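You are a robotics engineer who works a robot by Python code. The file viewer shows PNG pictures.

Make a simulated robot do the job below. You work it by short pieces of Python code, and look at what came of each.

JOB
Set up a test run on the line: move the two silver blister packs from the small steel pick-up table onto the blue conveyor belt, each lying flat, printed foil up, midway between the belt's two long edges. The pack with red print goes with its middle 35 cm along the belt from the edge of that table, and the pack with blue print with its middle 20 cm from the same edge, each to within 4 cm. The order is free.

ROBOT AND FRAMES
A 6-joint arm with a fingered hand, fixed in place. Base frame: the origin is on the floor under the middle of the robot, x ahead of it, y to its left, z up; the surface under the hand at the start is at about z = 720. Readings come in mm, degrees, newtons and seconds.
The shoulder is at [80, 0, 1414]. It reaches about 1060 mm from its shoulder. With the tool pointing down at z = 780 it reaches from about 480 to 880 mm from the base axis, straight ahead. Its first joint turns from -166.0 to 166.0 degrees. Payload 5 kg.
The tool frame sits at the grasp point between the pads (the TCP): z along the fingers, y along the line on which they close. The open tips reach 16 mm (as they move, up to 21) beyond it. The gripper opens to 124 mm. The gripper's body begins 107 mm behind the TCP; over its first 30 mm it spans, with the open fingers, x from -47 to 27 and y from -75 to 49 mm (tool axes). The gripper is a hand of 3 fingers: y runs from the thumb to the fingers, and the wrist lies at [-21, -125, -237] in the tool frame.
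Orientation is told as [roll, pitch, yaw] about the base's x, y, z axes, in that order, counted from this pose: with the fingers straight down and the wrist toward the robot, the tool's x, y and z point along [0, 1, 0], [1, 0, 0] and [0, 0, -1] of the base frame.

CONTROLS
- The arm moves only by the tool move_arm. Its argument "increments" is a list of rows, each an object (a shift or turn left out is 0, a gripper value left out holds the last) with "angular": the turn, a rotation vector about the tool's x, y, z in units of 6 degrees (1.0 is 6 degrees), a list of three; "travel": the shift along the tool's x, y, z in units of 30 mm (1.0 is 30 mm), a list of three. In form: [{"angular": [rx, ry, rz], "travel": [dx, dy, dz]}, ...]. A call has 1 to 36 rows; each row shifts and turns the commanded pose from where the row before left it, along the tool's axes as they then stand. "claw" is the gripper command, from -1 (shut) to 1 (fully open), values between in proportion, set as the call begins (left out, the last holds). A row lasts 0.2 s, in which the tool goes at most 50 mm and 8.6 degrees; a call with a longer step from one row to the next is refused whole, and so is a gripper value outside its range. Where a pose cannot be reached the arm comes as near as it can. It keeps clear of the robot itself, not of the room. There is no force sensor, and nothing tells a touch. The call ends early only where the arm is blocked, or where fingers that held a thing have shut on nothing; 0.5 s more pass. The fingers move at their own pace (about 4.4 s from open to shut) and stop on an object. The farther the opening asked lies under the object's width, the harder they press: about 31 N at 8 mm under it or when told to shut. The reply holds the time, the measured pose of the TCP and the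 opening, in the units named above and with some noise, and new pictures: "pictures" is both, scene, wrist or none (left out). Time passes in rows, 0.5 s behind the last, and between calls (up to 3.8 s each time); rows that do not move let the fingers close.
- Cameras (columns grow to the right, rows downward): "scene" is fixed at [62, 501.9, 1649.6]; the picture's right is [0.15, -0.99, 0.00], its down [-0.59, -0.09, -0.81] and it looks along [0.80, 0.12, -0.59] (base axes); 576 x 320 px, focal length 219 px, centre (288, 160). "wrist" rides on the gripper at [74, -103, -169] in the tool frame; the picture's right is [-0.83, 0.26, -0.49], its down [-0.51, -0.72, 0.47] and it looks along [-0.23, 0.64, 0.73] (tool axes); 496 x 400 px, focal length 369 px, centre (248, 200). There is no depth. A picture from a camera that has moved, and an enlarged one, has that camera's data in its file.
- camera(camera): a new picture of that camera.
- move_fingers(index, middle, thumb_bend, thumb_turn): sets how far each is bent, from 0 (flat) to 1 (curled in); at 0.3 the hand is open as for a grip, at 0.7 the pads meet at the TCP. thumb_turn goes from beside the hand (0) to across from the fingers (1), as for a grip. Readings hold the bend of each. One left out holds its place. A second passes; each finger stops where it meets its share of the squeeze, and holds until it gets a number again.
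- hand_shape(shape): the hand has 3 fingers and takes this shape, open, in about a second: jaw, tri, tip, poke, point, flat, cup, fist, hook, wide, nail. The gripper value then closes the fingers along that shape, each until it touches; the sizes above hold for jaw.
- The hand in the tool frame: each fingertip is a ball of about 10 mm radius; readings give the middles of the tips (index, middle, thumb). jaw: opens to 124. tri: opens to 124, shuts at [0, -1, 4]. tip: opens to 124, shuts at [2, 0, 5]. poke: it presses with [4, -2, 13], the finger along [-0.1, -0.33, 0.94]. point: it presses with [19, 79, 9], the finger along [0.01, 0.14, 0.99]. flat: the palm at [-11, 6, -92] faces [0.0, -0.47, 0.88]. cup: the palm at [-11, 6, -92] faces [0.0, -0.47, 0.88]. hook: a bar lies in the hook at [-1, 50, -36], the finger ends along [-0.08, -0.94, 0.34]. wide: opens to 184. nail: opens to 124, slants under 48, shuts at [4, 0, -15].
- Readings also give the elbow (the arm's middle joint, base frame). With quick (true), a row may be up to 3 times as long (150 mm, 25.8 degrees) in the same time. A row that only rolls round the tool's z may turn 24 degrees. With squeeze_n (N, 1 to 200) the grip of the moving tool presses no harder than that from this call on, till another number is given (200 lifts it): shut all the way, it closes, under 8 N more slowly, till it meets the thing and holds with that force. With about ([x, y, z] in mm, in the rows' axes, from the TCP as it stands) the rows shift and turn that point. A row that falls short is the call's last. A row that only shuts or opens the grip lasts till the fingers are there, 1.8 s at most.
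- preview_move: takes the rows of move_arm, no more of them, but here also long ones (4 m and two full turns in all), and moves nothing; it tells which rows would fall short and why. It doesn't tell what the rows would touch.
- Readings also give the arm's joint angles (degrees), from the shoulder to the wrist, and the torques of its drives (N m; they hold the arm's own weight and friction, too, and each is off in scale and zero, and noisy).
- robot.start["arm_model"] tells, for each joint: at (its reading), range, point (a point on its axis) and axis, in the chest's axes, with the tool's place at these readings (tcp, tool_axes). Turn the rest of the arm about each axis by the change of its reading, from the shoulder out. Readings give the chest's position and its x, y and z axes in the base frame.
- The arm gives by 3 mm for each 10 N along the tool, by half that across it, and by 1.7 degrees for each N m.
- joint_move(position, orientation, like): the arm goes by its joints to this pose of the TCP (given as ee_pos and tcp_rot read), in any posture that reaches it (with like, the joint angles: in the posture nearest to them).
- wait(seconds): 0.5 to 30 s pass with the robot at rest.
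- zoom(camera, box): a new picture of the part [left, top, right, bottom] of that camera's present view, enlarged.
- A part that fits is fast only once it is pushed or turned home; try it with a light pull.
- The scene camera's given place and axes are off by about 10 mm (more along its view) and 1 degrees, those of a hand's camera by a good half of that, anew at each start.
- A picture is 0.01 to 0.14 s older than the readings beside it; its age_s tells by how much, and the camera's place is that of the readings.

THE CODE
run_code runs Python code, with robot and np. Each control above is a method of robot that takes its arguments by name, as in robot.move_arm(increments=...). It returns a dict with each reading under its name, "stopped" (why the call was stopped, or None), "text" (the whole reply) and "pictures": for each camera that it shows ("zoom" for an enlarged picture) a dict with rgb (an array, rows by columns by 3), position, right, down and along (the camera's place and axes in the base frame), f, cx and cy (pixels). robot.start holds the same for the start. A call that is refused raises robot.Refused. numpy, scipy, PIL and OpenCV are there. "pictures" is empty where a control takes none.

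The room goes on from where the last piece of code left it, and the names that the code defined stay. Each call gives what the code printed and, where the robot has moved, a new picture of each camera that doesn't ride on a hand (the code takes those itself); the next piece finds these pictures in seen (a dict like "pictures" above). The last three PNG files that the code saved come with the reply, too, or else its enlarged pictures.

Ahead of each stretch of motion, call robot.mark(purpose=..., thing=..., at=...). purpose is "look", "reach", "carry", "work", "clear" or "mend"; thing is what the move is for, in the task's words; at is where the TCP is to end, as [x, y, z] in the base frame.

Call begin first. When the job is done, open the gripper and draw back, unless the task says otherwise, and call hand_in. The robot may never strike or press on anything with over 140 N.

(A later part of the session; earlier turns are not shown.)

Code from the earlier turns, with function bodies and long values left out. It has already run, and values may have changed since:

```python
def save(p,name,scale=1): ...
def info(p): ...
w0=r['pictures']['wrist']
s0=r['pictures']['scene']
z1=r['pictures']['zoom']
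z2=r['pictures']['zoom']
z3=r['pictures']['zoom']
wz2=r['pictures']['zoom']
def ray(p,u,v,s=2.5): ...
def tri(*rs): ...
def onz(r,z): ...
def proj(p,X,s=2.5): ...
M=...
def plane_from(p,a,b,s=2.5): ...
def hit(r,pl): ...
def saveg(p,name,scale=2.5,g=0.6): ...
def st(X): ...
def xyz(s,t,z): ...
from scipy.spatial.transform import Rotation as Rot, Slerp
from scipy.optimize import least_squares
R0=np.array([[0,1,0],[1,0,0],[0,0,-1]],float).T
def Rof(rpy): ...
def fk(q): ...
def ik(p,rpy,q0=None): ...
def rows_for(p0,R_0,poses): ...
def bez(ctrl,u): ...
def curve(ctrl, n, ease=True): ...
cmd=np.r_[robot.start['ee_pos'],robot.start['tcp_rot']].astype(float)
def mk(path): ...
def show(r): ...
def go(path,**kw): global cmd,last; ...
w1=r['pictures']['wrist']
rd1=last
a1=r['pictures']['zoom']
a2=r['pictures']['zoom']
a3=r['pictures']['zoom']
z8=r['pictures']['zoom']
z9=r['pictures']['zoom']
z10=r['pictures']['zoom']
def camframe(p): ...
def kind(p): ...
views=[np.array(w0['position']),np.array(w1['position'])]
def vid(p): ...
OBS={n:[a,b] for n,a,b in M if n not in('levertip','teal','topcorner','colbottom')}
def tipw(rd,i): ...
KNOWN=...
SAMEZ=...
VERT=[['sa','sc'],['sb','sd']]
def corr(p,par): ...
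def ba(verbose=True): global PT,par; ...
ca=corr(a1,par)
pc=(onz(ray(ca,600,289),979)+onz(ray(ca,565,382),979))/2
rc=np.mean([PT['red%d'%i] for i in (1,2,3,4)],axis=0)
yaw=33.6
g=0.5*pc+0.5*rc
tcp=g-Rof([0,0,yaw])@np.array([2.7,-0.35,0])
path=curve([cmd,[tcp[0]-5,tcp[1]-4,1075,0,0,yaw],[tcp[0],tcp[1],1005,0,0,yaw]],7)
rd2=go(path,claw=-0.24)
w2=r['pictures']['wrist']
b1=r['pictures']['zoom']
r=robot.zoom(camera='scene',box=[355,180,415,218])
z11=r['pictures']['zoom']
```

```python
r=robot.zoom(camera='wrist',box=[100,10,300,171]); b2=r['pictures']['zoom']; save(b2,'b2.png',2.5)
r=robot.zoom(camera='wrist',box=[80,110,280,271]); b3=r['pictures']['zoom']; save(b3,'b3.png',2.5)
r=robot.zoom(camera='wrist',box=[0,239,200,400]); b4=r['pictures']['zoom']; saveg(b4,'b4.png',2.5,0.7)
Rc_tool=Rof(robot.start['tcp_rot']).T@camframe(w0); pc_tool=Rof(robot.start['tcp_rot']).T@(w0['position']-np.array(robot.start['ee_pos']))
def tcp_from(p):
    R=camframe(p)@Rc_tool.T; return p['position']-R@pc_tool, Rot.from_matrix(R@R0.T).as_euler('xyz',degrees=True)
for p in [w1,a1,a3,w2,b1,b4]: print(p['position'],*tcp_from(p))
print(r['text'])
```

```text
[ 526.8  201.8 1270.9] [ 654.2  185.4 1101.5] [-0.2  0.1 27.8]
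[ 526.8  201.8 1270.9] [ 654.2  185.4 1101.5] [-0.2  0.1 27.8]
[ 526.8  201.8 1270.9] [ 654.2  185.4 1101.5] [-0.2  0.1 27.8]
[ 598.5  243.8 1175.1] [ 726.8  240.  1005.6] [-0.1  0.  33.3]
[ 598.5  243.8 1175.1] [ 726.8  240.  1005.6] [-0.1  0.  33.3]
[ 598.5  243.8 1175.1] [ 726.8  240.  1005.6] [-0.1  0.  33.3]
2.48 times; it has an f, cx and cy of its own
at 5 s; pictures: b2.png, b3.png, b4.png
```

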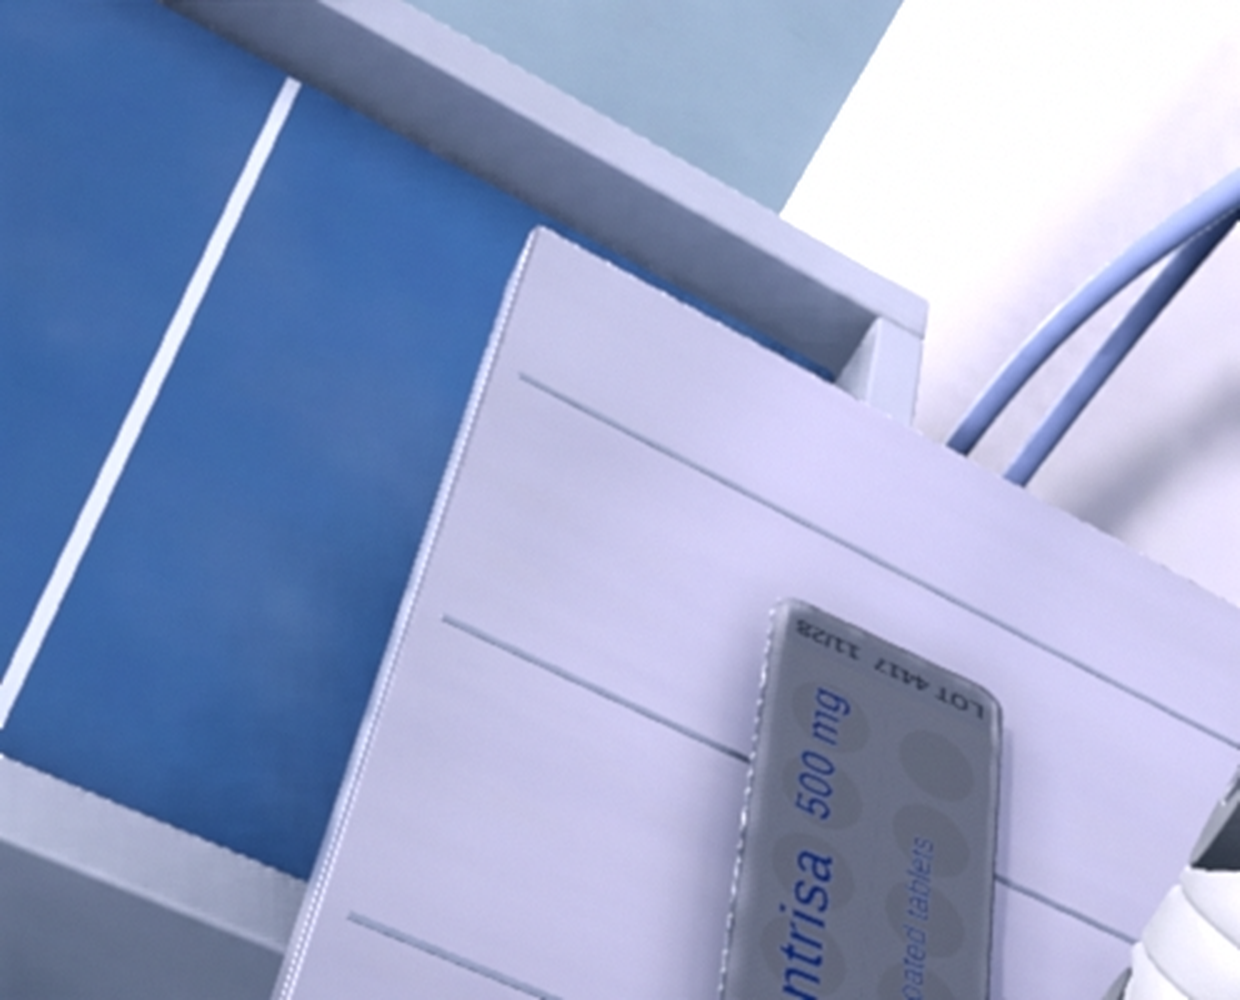

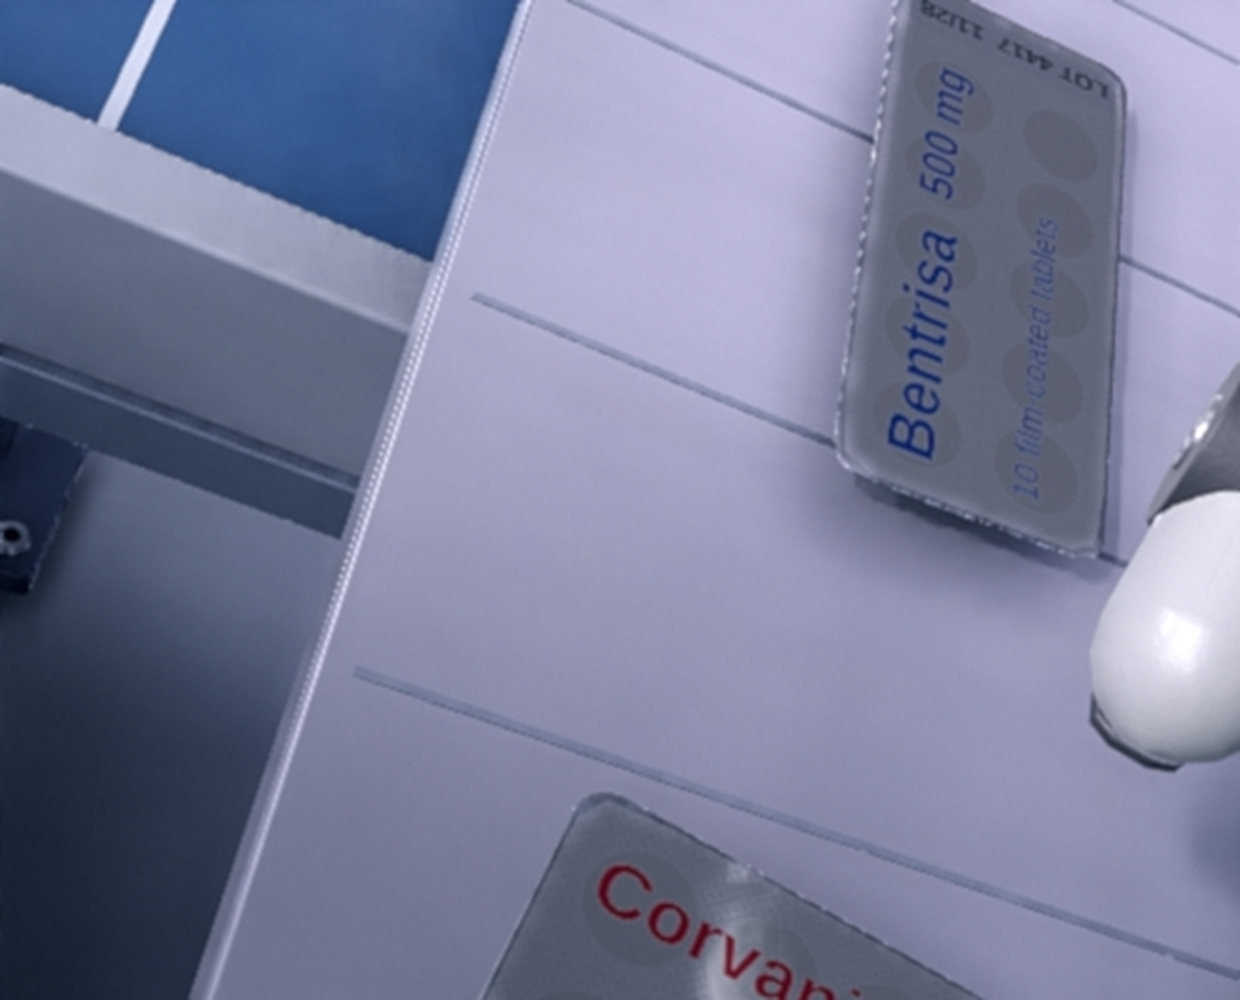

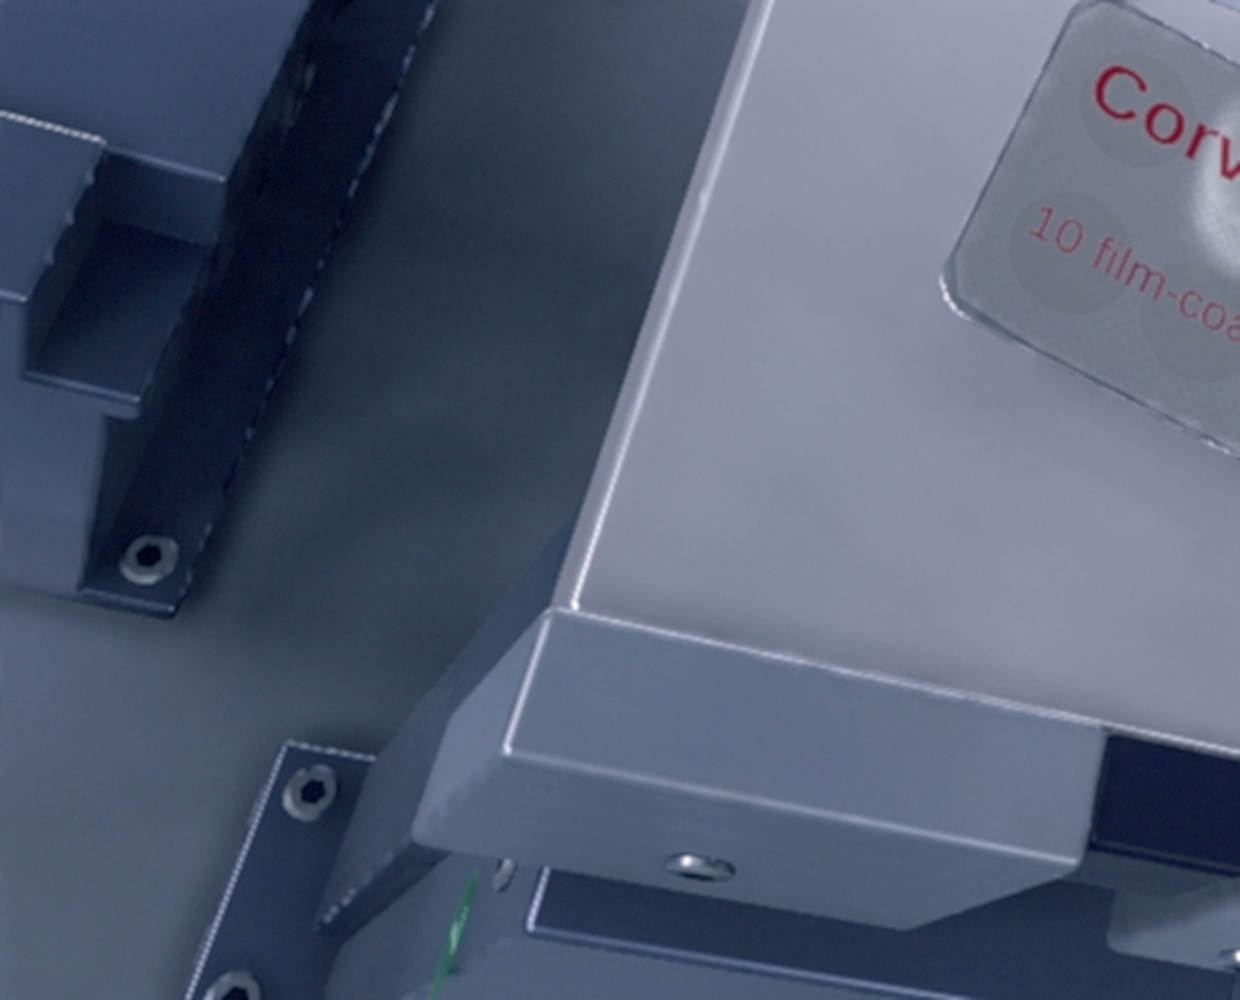

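```python
views.append(np.array(w2['position']))
for n,o in [('g1',(b3,355,672)),('g2',(b3,472,296)),('g3',(b2,443,618)),('red1',(b1,165,245)),('red4',(b4,934,300)),('blue1',(b3,834,468)),('blue2',(b3,1098,562)),('b1l',(b4,508,750)),('b1r',(b4,1077,862)),('foot2',(b4,312,791)),('lb2',(b4,25,298)),('lb4',(b4,104,141))]: OBS[n].append(o)
OBS.update({'g4':[(a2,126,223),(b2,520,375)],'tabfar':[(a2,130,85),(b2,538,227)],'railc':[(a2,447,115),(b2,879,316)],'railo':[(a2,494,97),(b2,929,302)],
'blue3':[(a2,561,473),(b2,1004,695)],'blue4':[(a2,357,396),(b2,777,591)],'bolt5':[(a3,256,438),(b4,149,556)],'line1':[(w1,310,102),(b2,294,80)]})
SAMEZ[0]+=['g4']; SAMEZ[4]+=['blue3','blue4']; SAMEZ.append(['railc','railo'])
def tipp(p,rd,i):
    t,e=tcp_from(p); return t+Rof(e)@np.array(rd['fingertips'][i])
KNOWN=[(tipp(w1,rd1,0),(z8,478,327),1.2),(tipp(w1,rd1,0),(a1,1117,258),1.0),(tipp(w1,rd1,2),(z8,745,568),2),(tipp(w1,rd1,2),(a1,935,950),1.5),(tipp(w2,rd2,0),(z11,620,224),1.2),(tipp(w2,rd2,0),(b1,792,125),1.0)]
ba(['g1','g2','g3','g4','tabfar','railc','railo','line1','red1','red2','red3','red4','blue1','blue2','blue3','blue4','tpc','b1l','b2r','foot1','bolt5'])
```

```text
rms 0.4527055715058979 max 1.7985818136464153
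[[-11.76  -9.47   2.05  -0.56  -1.21  -0.13]
 [  3.47   0.98   6.99   0.58   0.58   0.05]
 [  0.12  -0.02  -0.01  -0.02   0.02  -0.01]
 [ -0.2    0.15   0.15   0.02   0.01  -0.01]
 [  0.1   -0.12  -0.12   0.01  -0.02   0.02]]
[4.91 3.39 3.79 0.21 0.29 0.15 1.06 1.06 2.27 0.22 0.22 0.16]
g1 [707.9 306.7 969.7] [-283.7  717.4  969.7] [1.9 0.7 2.1]
g2 [743.6 342.4 969.7] [-283.7  767.9  969.7] [2.  0.8 2.1]
g3 [779.2 377.8 969.8] [-283.8  818.2  969.8] [2.2 0.9 2.1]
tpc [ 743.5  175.8 1010.5] [-401.4  650.  1010.5] [2.3 0.8 2.5]
b1l [645.5 251.6 972.6] [-278.5  634.3  972.6] [1.7 0.6 2.2]
b2r [704.7 192.5 971.7] [-362.1  634.4  971.7] [2.  0.7 2.5]
foot1 [645.8 253.3 731.4] [-277.5  635.7  731.4] [2.3 1.  3.7]
red1 [720.1 285.  976. ] [-307.6  710.8  976. ] [1.9 0.7 2.1]
red2 [767.6 214.8 976. ] [-390.9  694.7  976. ] [2.1 0.8 2.1]
red3 [735.7 195.3 975.9] [-382.1  658.4  975.9] [1.9 0.7 2.1]
red4 [690.1 265.5 975.8] [-300.3  675.7  975.8] [1.8 0.6 2.1]
blue1 [768.1 306.3 975.8] [-326.5  759.8  975.8] [2.1 0.8 2.1]
blue2 [794.6 282.3 975.9] [-362.3  761.5  975.9] [2.2 0.8 2.1]
g4 [815.2 413.6 969.7] [-284.   868.9  969.7] [2.4 1.2 2.1]
tabfar [836.  439.8 969.6] [-280.1  902.1  969.6] [4.7 3.6 4.3]
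railc [927.3 440.1 944.3] [-344.5  967.   944.3] [4.9 3.  4. ]
railo [942.6 442.2 944.3] [-353.9  979.2  944.3] [5.1 3.  4. ]
blue3 [853.4 343.7 975.9] [-360.4  846.5  975.9] [2.5 1.1 2.1]
blue4 [826.4 368.1 975.9] [-324.   844.6  975.9] [2.4 1.1 2.1]
bolt5 [663.3 321.  727. ] [-242.1  695.9  727. ] [2.4 1.3 5.2]
line1 [856.3 517.6 925.8] [-239.5  971.4  925.8] [4.5 4.1 4.4]
tip [474.2 326.4] (478, 327)
tip [1122.8  253.5] (1117, 258)
tip [763.3 577.3] (745, 568)
tip [937.3 967.8] (935, 950)
tip [615.  224.8] (620, 224)
tip [793.7 125.6] (792, 125)
at 5 s; pictures: none, as the robot has not moved
```

```python
C=lambda p: corr(p,par)
t2,e2=tcp_from(w2); R2=Rof(e2); t1,e1=tcp_from(w1); R1=Rof(e1)
X,er=tri(ray(C(z11),977,546),ray(C(w2),538,948)); print('thumb IP cap',R2.T@(X-t2),er)
X,er=tri(ray(C(z11),516,146),ray(C(b3),1190,450)); print('index DIP cap',R2.T@(X-t2),er)
X,er=tri(ray(C(z8),345,82),ray(C(a2),1165,595)); print('index PIP cap',R1.T@(X-t1),er)
X,er=tri(ray(C(z11),648,98),ray(C(w2),779,492)); print('mid PIP cap',R2.T@(X-t2),er)
X,er=tri(ray(C(z11),787,219),ray(C(b1),955,318)); print('mid DIP cap',R2.T@(X-t2),er)
for n,uv,xx in [('idx PIP',(345,82),15),('idx DIP',(369,243),14),('mid PIP',(517,200),-6),('mid DIP',(667,329),-4),('th IP',(864,675),14),('green knuckle',(542,15),25)]:
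    print(n,R1.T@(hit(ray(C(z8),*uv),(t1+R1[:,0]*xx,R1[:,0]))-t1))
print('mm/px',(t1-C(z8)['position'])@z8['along']/z8['f']/2.5)
for uv in [(0,85),(430,262)]: print('near rail inner top',st(onz(ray(C(b3),*uv),944.3)))
for uv in [(0,168),(408,332)]: print('near rail outer top',st(onz(ray(C(b3),*uv),944.3)))
for uv in [(955,256),(830,336),(692,426),(538,525),(366,637),(173,763)]: print('scene near rail',st(onz(ray(C(z2),*uv),944.3)),'line',st(onz(ray(C(z2),*uv),926)))
for uv in [(776,473),(548,595),(289,736)]: print('scene far edge',st(onz(ray(C(z3),*uv),926)),st(onz(ray(C(z3),*uv),930)))
print(st(onz(ray(C(z3),849,780),944.3)))
# line1 as a 3D line
pl=plane_from(C(b2),(294,80),(0,712))
for uv in [(48,422),(180,532)]: print('line1',st(hit(ray(C(z1),*uv),pl)))
pl=plane_from(C(w1),(103,11),(0,192))
for uv in [(770,283),(830,336)]: print('line2',st(hit(ray(C(z2),*uv),pl)))
for uv in [(237,303),(805,745)]: print('table edge',st(onz(ray(C(z1),*uv),970)))
print('plate far corner',st(onz(ray(C(a2),876,484),1011)))
```

```text
thumb IP cap [ 11.6 -61.6 -26.5] [0.3, 0.3]
index DIP cap [ 10.7  53.2 -20.6] [0.8, 0.8]
index PIP cap [ 14.9  67.  -50. ] [0.1, 0.1]
mid PIP cap [ -7.4  42.5 -36.7] [0.1, 0.1]
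mid DIP cap [ -2.5   2.9 -41.3] [0.5, 0.5]
idx PIP [ 15.   66.9 -50.2]
idx DIP [ 14.   50.8 -23.9]
mid PIP [ -6.   41.4 -36.7]
mid DIP [ -4.    4.3 -38.8]
th IP [ 14.  -62.2 -27.2]
green knuckle [ 25.   28.3 -99.2]
mm/px 0.18131568049566715
near rail inner top [-228.7  790.9  944.3]
near rail inner top [-280.9  791.3  944.3]
near rail outer top [-232.6  779.5  944.3]
near rail outer top [-281.   779.6  944.3]
scene near rail [-227.   793.1  944.3] line [-241.   802.9  926. ]
scene near rail [-128.5  793.1  944.3] line [-139.9  802.9  926. ]
scene near rail [-29.7 792.3 944.3] line [-38.6 802.1 926. ]
scene near rail [ 68.7 792.2 944.3] line [ 62.4 802.  926. ]
scene near rail [167.1 791.4 944.3] line [163.3 801.2 926. ]
scene near rail [264.9 790.6 944.3] line [263.6 800.3 926. ]
scene far edge [464.6 964.4 926. ] [463.8 961.3 930. ]
scene far edge [565.2 964.8 926. ] [563.8 961.7 930. ]
scene far edge [665.2 964.  926. ] [663.3 961.  930. ]
[460.6 790.  944.3]
line1 [-239.7  852.1  927. ]
line1 [-239.8  802.3  927. ]
line2 [-138.5  852.4  925.2]
line2 [-139.1  802.2  927.3]
table edge [-279.9  827.3  970. ]
table edge [-278.4  645.5  970. ]
plate far corner [-400.9  833.2 1011. ]
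at 5 s; pictures: none, as the robot has not moved
```

```python
robot.mark(purpose='reach',thing='blister pack with red print',at=[727.4,240.2,966])
path=curve([cmd,[727.4,240.2,990,0,0,33.7],[727.4,240.2,966,0,0,33.7]],6)
rd3=go(path)
r=robot.camera(camera='wrist'); w3=r['pictures']['wrist']; print(*tcp_from(w3))
r=robot.zoom(camera='wrist',box=[150,180,340,333]); c1=r['pictures']['zoom']; save(c1,'c1.png',2.5)
r=robot.zoom(camera='scene',box=[355,183,415,221]); z12=r['pictures']['zoom']; saveg(z12,'z12.png',g=0.8)
```

```text
stopped None
t 7.1
ee_pos [727.1, 239.6, 967.4]
tcp_rot [0.2, 0.0, 34.0]
grip_width 47.6
bend [0.64, 0.93, 0.45, 1.0]
fingertips [[2.9, 32.9, -15.5], [-13.3, -4.5, -57.1], [2.1, -33.6, -16.8]]
joint angles [-15.3, 28.4, 0.0, 89.6, 11.1, -82.7, -16.4]
joint torques [-0.02, 27.31, -0.69, 6.46, 0.44, 1.25, 0.18]
elbow [303.9, 61.3, 1068.2]
[728.3 241.1 966.7] [ 0.1  0.1 33.8]
at 7 s; pictures: scene, c1.png, z12.png
```

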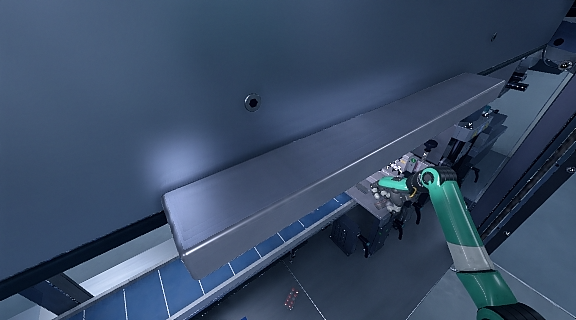

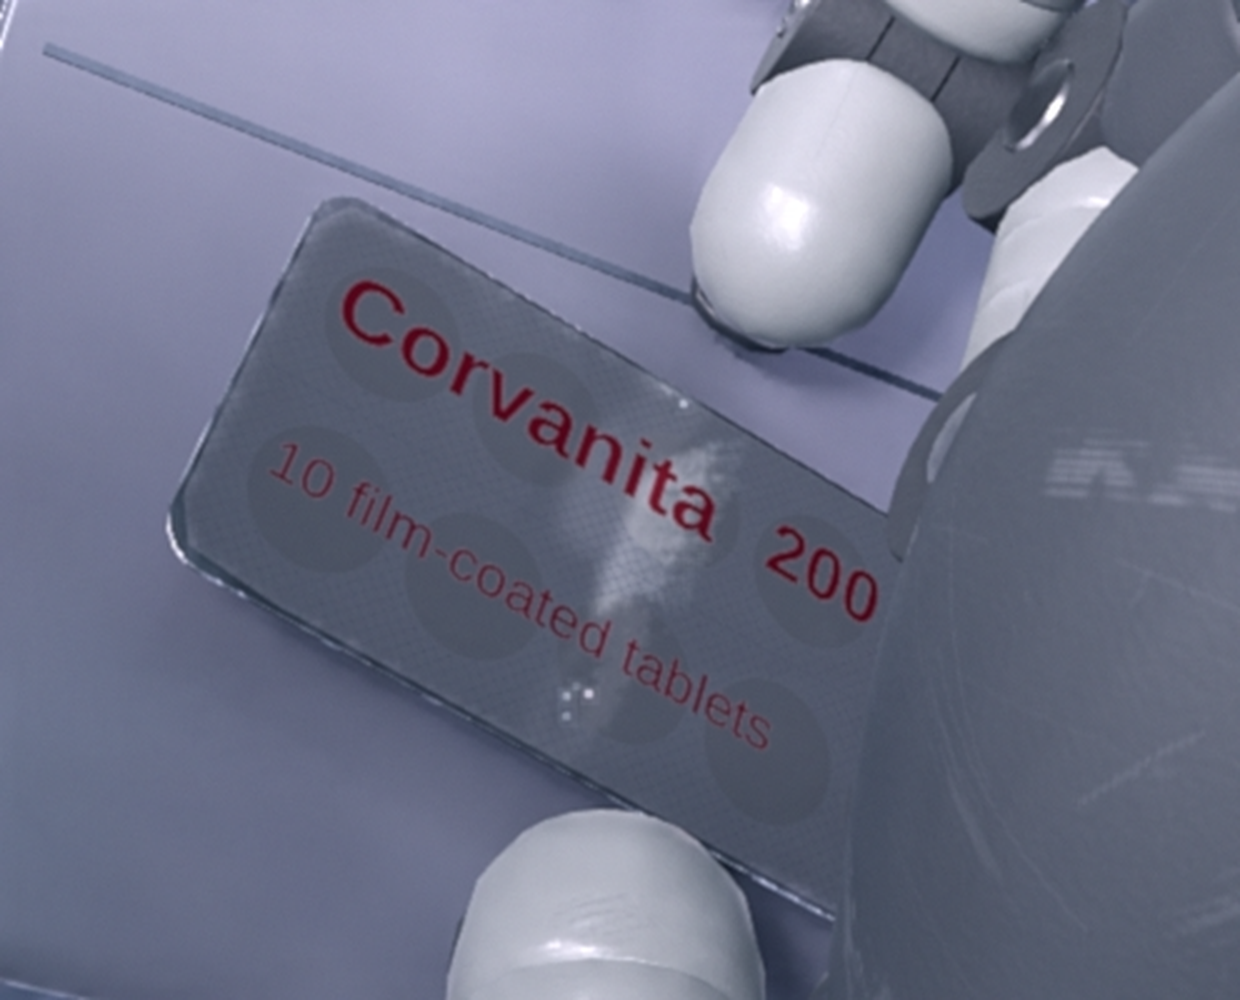

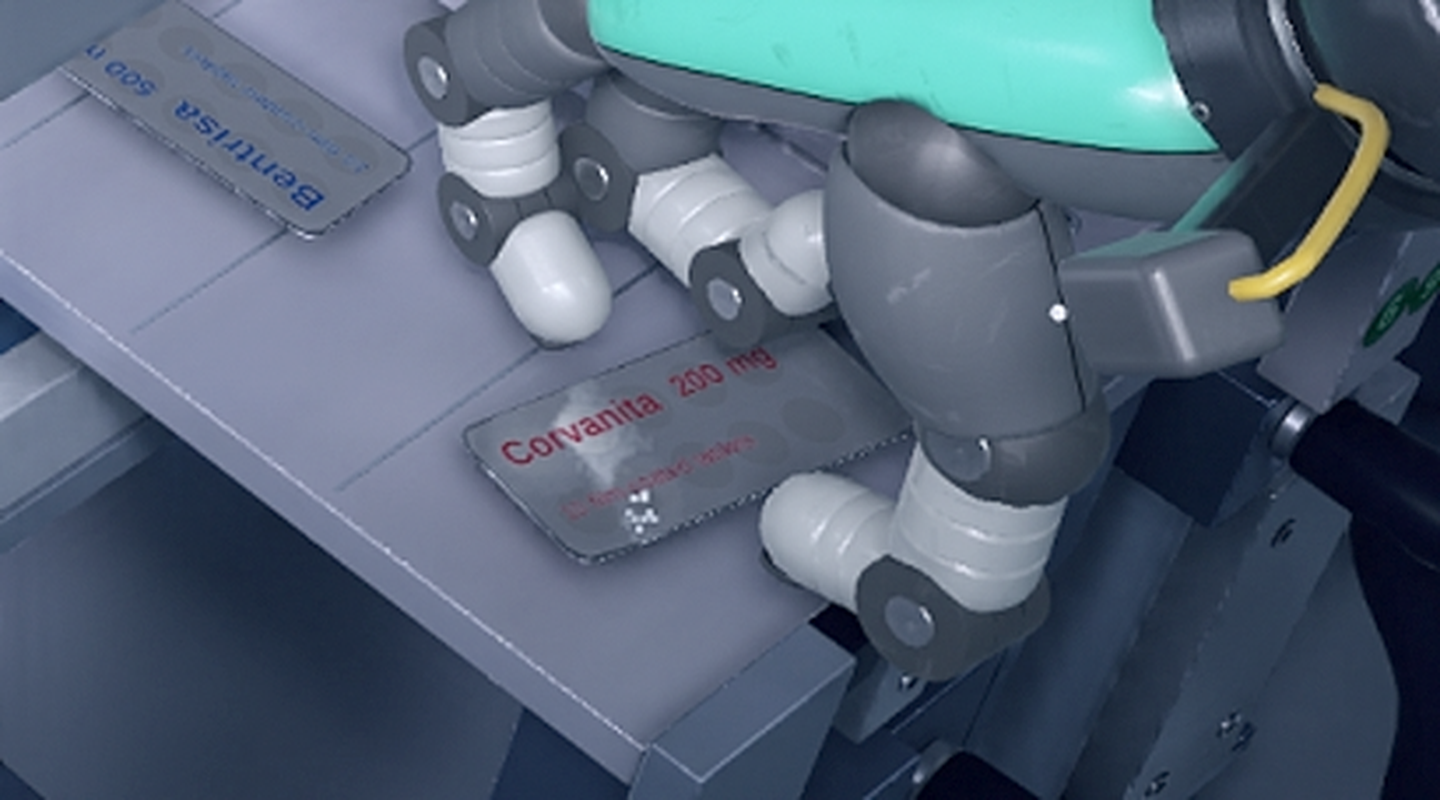

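```python
views.append(np.array(w3['position']))
for n,o in [('g1',(c1,44,48)),('red1',(c1,330,185)),('red4',(c1,156,545))]: OBS[n].append(o)
KNOWN+=[(tipp(w3,rd3,0),(z12,564,298),1.2)]
ba(['g1','red1','red2','red3','red4'])
t3,e3=tcp_from(w3); R3=Rof(e3)
X,er=tri(ray(C(z12),560,347),ray(C(c1),735,337)); print('nail',X,R3.T@(X-t3),er)
X,er=tri(ray(C(z12),564,298),ray(C(c1),792,246)); print('ball',X,R3.T@(X-t3),er)
print('ball radius',100/2.5/c1['f']*np.linalg.norm(X-C(c1)['position']))
for n in ['red1','red2','red3','red4','g1']: print(n,R3.T@(PT[n]-t3))
for uv in [(693,300),(780,351)]:
  print([R3.T@(onz(ray(C(c1),*uv),z)-t3) for z in (970,972,974)])
```

```text
rms 0.4449158292539759 max 1.809412967407729
[[-11.2   -9.46   1.6   -0.56  -1.27  -0.12]
 [  3.63   1.1    7.41   0.62   0.55   0.04]
 [  0.12  -0.02  -0.    -0.02   0.02  -0.01]
 [ -0.2    0.16   0.13   0.02   0.01  -0.01]
 [  0.06  -0.14  -0.12   0.02  -0.02   0.02]
 [  0.05   0.01   0.01  -0.     0.01   0.  ]]
[4.75 3.3  3.67 0.19 0.28 0.15 0.94 0.98 2.12 0.2  0.2  0.16]
g1 [708.2 306.9 969.3] [-283.8  717.8  969.3] [1.7 0.6 1.9]
red1 [720.5 285.2 975.6] [-307.8  711.1  975.6] [1.7 0.6 1.9]
red2 [768.1 214.9 975.5] [-391.1  695.1  975.5] [1.9 0.7 1.9]
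red3 [736.2 195.4 975.4] [-382.4  658.7  975.4] [1.8 0.7 1.9]
red4 [690.5 265.6 975.4] [-300.5  676.1  975.4] [1.7 0.6 1.9]
tip [475.2 326.5] (478, 327)
tip [1122.6  253.6] (1117, 258)
tip [764.2 577.4] (745, 568)
tip [936.2 969.4] (935, 950)
tip [616.5 224.9] (620, 224)
tip [794.  126.4] (792, 125)
tip [561.1 297.2] (564, 298)
nail [755.  258.7 967.8] [-0.2 32.  -1.1] [0.2, 0.2]
ball [753.  261.6 983. ] [  3.3  32.  -16.4] [0.0, 0.0]
ball radius 8.7016180759042
red1 [41.  18.1 -8.8]
red2 [-43.9  18.5  -8.9]
red3 [-42.3 -18.9  -8.7]
red4 [ 41.4 -17.8  -8.6]
g1 [65.8 20.  -2.6]
[array([ 5.5, 31.7, -3.3]), array([ 6.3, 30.1, -5.3]), array([ 7.1, 28.5, -7.3])]
[array([-4.1, 31.8, -3.3]), array([-3.2, 30.2, -5.3]), array([-2.3, 28.6, -7.3])]
at 7 s; pictures: none, as the robot has not moved
```

```python
robot.mark(purpose='reach',thing='blister pack with red print',at=[727.4,240.2,962.7])
rd4=go([np.r_[727.4,240.2,962.7,0,0,33.7]])
r=robot.zoom(camera='wrist',box=[150,180,340,333]); c2=r['pictures']['zoom']; save(c2,'c2.png',2.5); print(*tcp_from(c2))
```

```text
stopped None
t 7.6
ee_pos [726.5, 239.8, 964.4]
tcp_rot [0.2, 0.0, 34.0]
grip_width 47.7
bend [0.64, 0.93, 0.45, 1.0]
fingertips [[2.9, 32.9, -15.5], [-13.3, -4.5, -57.1], [2.1, -33.6, -16.8]]
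joint angles [-15.3, 28.3, 0.0, 89.3, 11.1, -82.3, -16.5]
joint torques [-0.23, 27.07, -0.75, 5.65, 0.27, 0.78, 0.21]
elbow [302.4, 60.4, 1067.2]
[728.  240.8 964.4] [ 0.1  0.  33.8]
at 8 s; pictures: scene, c2.png
```

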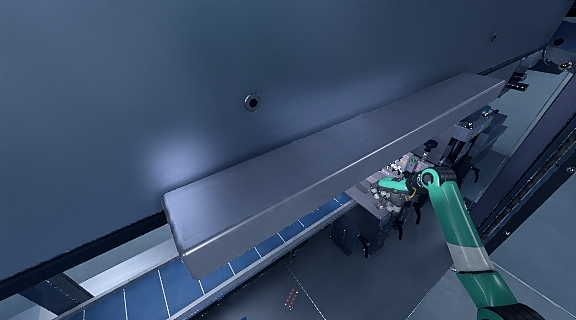

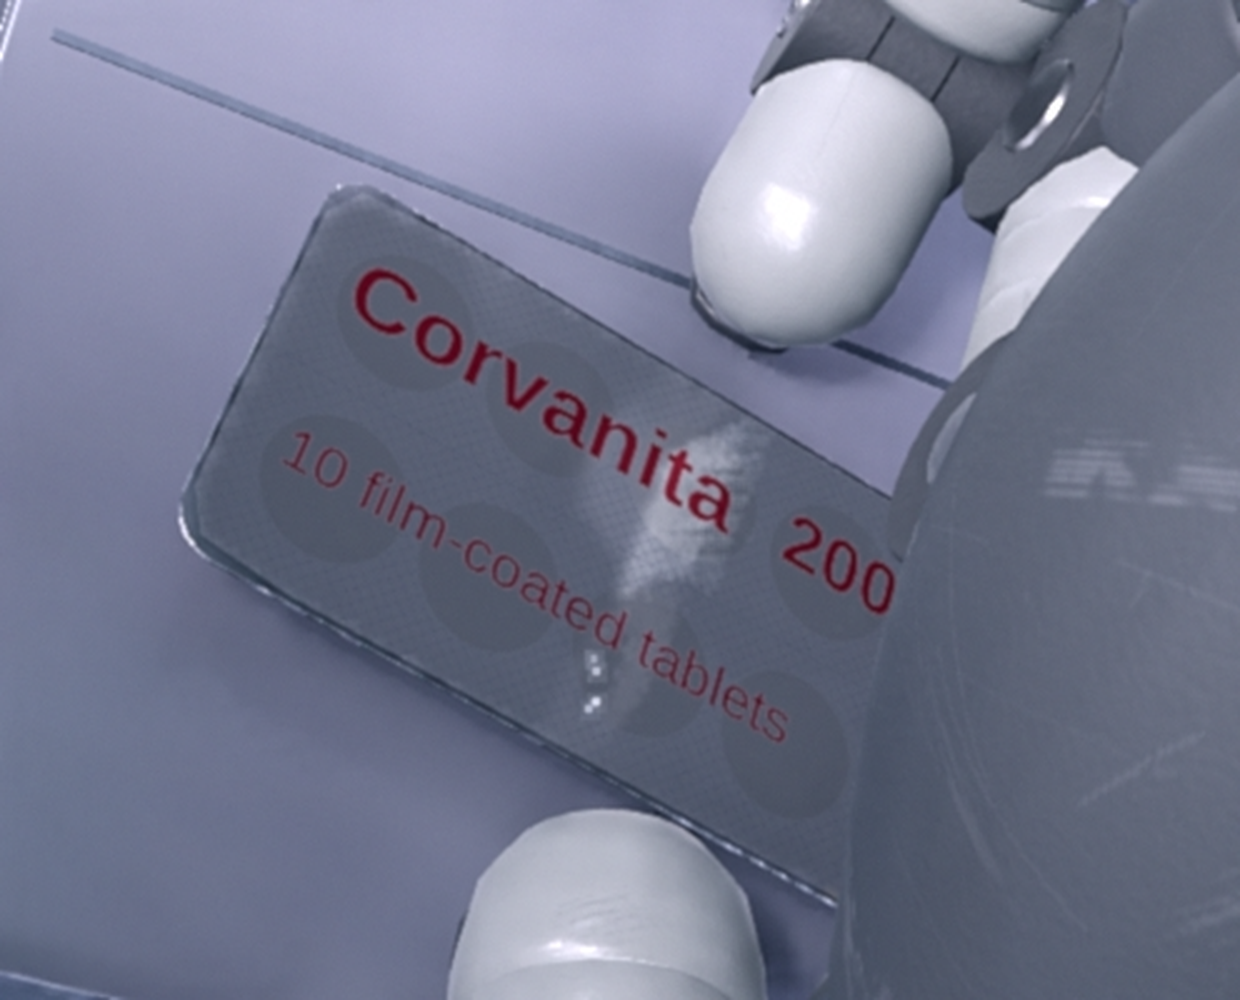

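```python
rd5=go([cmd.copy()],claw=-1,squeeze_n=5)
print(rd5['text'])
r=robot.zoom(camera='wrist',box=[150,180,340,333]); c3=r['pictures']['zoom']; save(c3,'c3.png',2.5); print(*tcp_from(c3))
r=robot.zoom(camera='scene',box=[355,183,415,221]); z13=r['pictures']['zoom']; saveg(z13,'z13.png',g=0.8)
```

```text
stopped None
t 9.1
ee_pos [726.8, 239.8, 965.7]
tcp_rot [0.2, -0.1, 34.0]
grip_width 28.1
bend [0.72, 0.97, 0.5, 1.0]
fingertips [[4.6, 21.5, -14.1], [-13.0, -4.0, -64.0], [2.5, -24.9, -17.2]]
joint angles [-15.3, 28.3, 0.0, 89.4, 11.1, -82.4, -16.4]
joint torques [-0.14, 25.0, -0.57, 5.77, 0.37, 0.68, 0.15]
elbow [306.2, 60.5, 1066.8]
t: 9.1
ee_pos: [726.8, 239.8, 965.7]
tcp_rot: [0.2, -0.1, 34.0]
grip_width: 28.1
shape: nail
bend: [0.72, 0.97, 0.5, 1.0]
fingertips: [[4.6, 21.5, -14.1], [-13.0, -4.0, -64.0], [2.5, -24.9, -17.2]]
joint angles: [-15.3, 28.3, 0.0, 89.4, 11.1, -82.4, -16.4]
joint torques: [-0.14, 25.0, -0.57, 5.77, 0.37, 0.68, 0.15]
elbow: [306.2, 60.5, 1066.8]
joints allow a turn about the tool's z of: [140.0, -90.0]
chest position: [0.4, 0.5, 1413.0]
chest axes: [[1.0, 0.0004, 0.0001], [-0.0004, 1.0, 0.0001], [-0.0001, -0.0001, 1.0]]
[728.1 240.  965.2] [ 0.1  0.  33.8]
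at 9 s; pictures: scene, c3.png, z13.png
```

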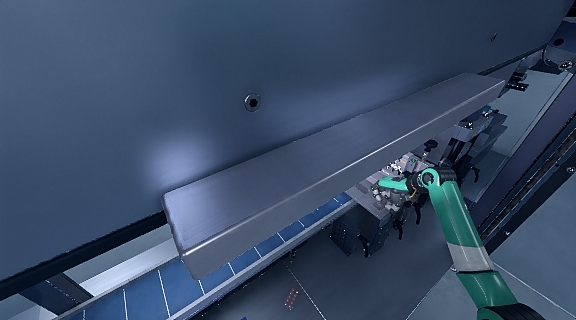

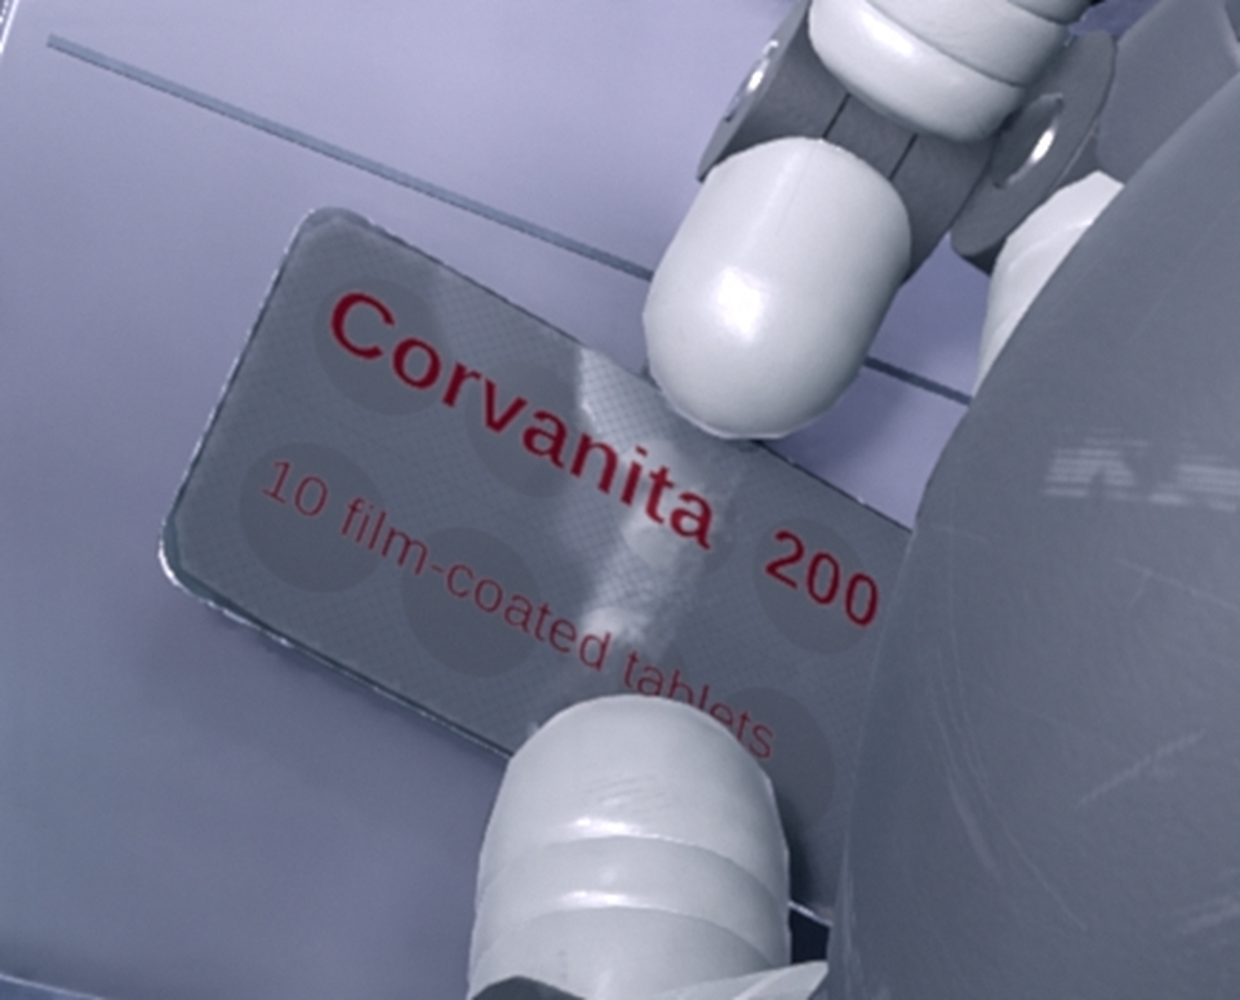

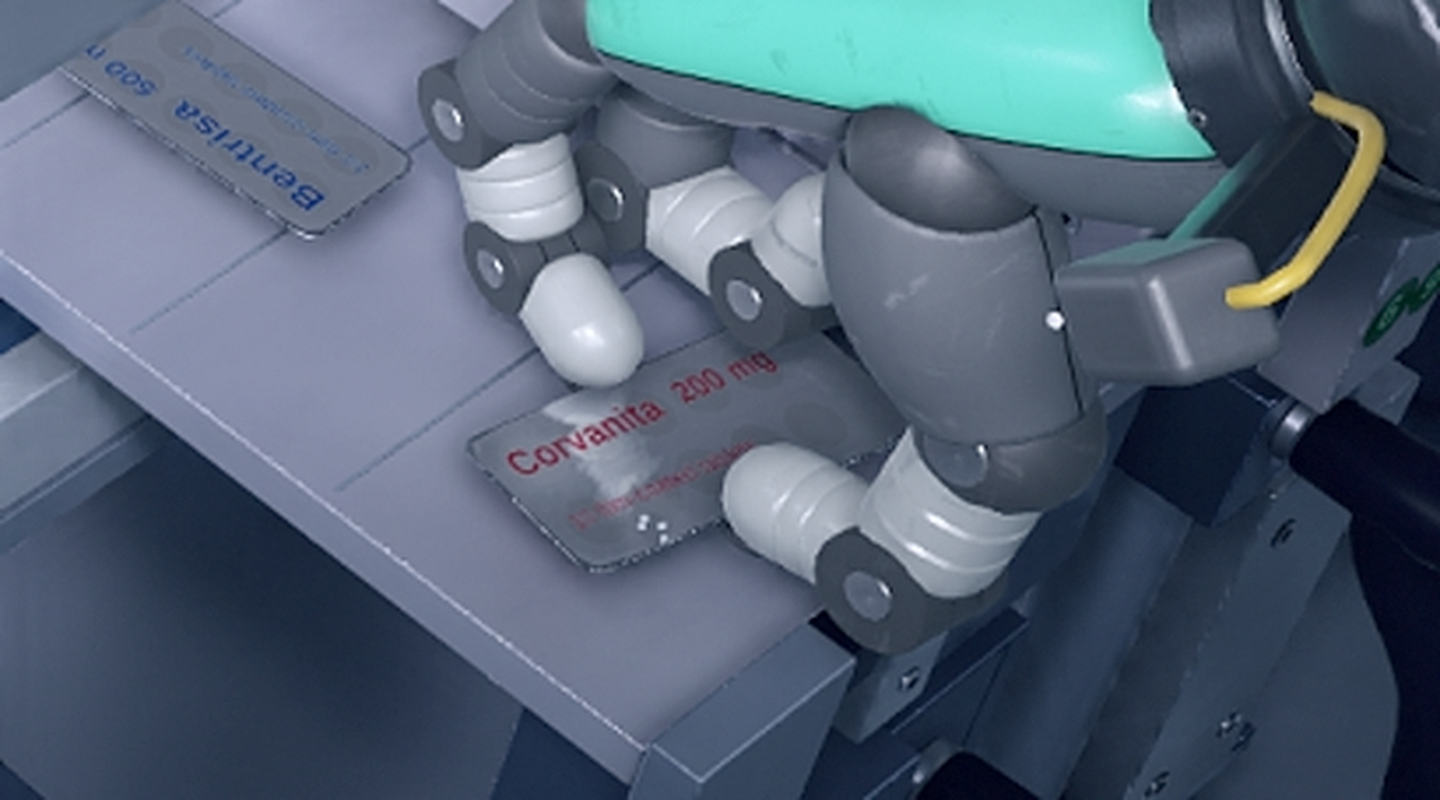

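```python
robot.mark(purpose='carry',thing='blister pack with red print',at=[float(x) for x in xyz(71,879,922)])
rd6=go([cmd+np.r_[0,0,8*k,0,0,0] for k in (1,2,3)])
r=robot.zoom(camera='wrist',box=[150,180,340,333]); c4=r['pictures']['zoom']; save(c4,'c4.png',2.5); print(*tcp_from(c4))
r=robot.zoom(camera='scene',box=[355,183,415,221]); z14=r['pictures']['zoom']; saveg(z14,'z14.png',g=0.8)
```

```text
stopped None
t 10.1
ee_pos [726.3, 240.0, 987.7]
tcp_rot [0.0, 0.0, 33.8]
grip_width 24.9
bend [0.72, 1.0, 0.5, 1.0]
fingertips [[4.7, 21.1, -15.0], [-13.0, -3.0, -69.0], [2.8, -23.9, -16.6]]
joint angles [-15.4, 29.5, 0.0, 91.2, 11.0, -85.3, -15.8]
joint torques [0.17, 28.54, -0.35, 6.77, 0.55, 1.04, 0.15]
elbow [309.0, 65.4, 1072.2]
[727.4 240.6 987.6] [ 0.1  0.  33.8]
at 10 s; pictures: scene, c4.png, z14.png
```

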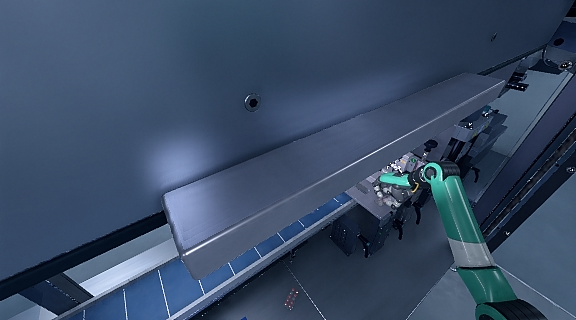

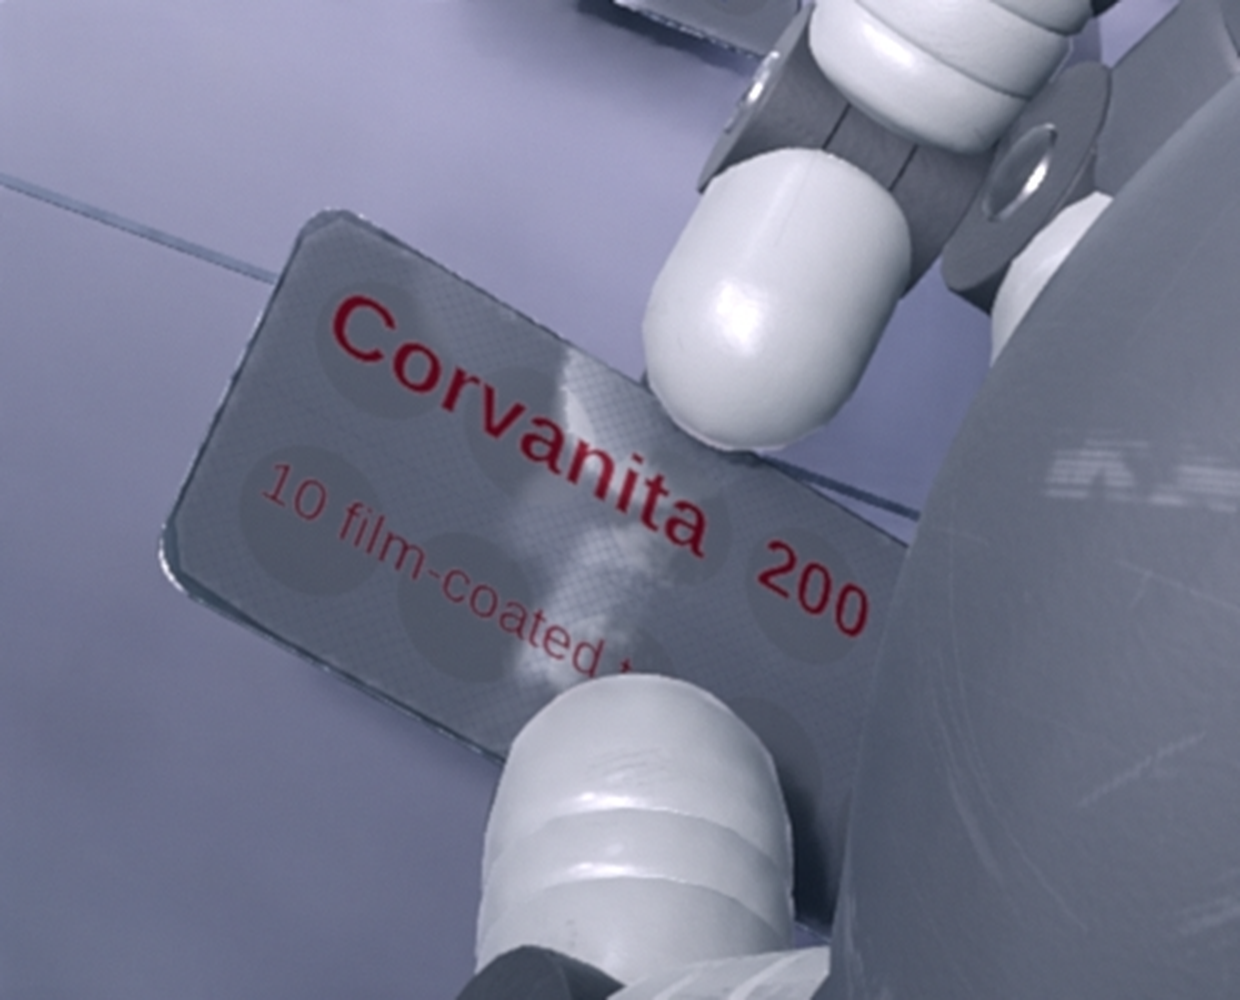

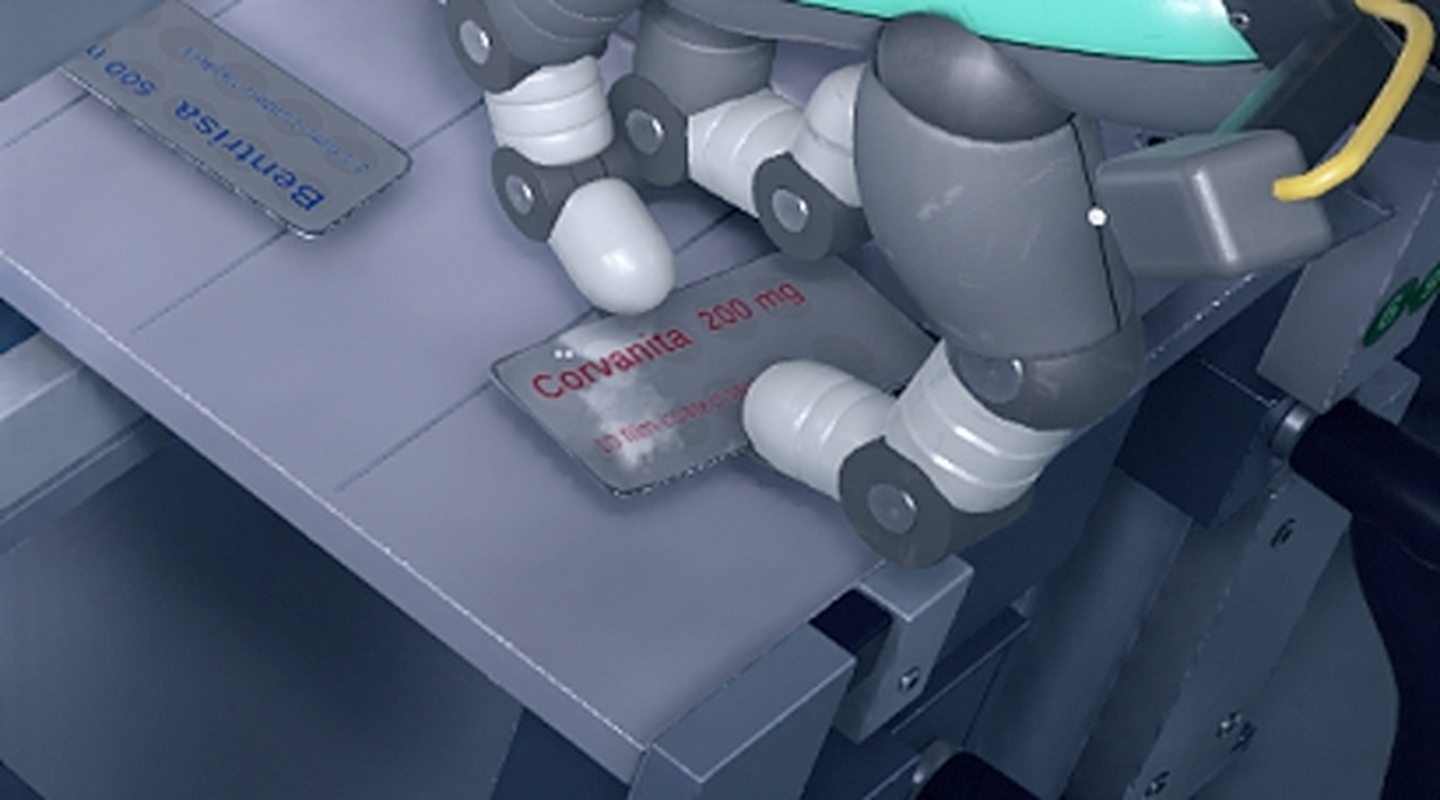

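```python
X,er=tri(ray(C(z2),742,295),ray(C(w1),35,85),ray(C(w2),50,10)); X[2]=2*926.5-X[2]; print('red lamp',st(X),er)
def P(s,t,z,yaw,roll=0,pitch=0): return np.r_[xyz(s,t,z),roll,pitch,yaw]
print(st(cmd[:3]))
path=curve([cmd,P(-300,740,1015,38),P(20,875,1005,45),P(70,880,950,45)],17)
print(robot.preview_move(increments=mk(path))['text'])
q=rd6['joint angles']
for p in path[::2]:
    q,e=ik(p[:3],p[3:],q); pts=fk(q)[2]; print(st(p[:3]),'elbow',st(pts[3]),'wrist',st(pts[5]),round(e,1))
r=robot.camera(camera='wrist'); w4=r['pictures']['wrist']; save(w4,'w4.png',2)
```

```text
red lamp [-136.1  880.7  924.4] [25.7, 11.4, 17.5]
[-344.5  684.2  986.7]
every row is in reach
fingertips at the last pose, as now bent (base frame): [[583.0, 690.0, 966.0], [579.0, 660.0, 1020.0], [553.0, 657.0, 968.0]]
[-336.5  692.5  990.4] elbow [-172.9  270.4 1074.3] wrist [-334.3  565.9 1227.9] 0.0
[-305.3  715.5  997.2] elbow [-163.4  284.5 1080.4] wrist [-306.5  588.9 1234.6] 0.0
[-256.   744.2 1001.2] elbow [-145.5  300.7 1086.7] wrist [-261.2  617.7 1238.7] 0.0
[-193.8  775.7 1001.8] elbow [-121.3  318.7 1095. ] wrist [-203.2  649.5 1239.3] 0.0
[-125.4  807.4  998.6] elbow [ -93.4  337.6 1106.9] wrist [-138.6  681.4 1236.1] 0.0
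[-57.9 836.1 991.4] elbow [ -64.8  356.2 1122.7] wrist [ -74.6  710.6 1228.9] 0.0
[  1.2 859.2 980.4] elbow [ -38.6  372.6 1141.1] wrist [ -18.   734.  1217.9] 0.0
[ 45.7 874.3 966. ] elbow [ -18.1  384.6 1157.9] wrist [  24.8  749.4 1203.4] 0.0
[ 70. 880. 950.] elbow [  -6.4  389.8 1166.8] wrist [  48.7  755.2 1187.4] 0.0
at 10 s; pictures: scene, w4.png
```

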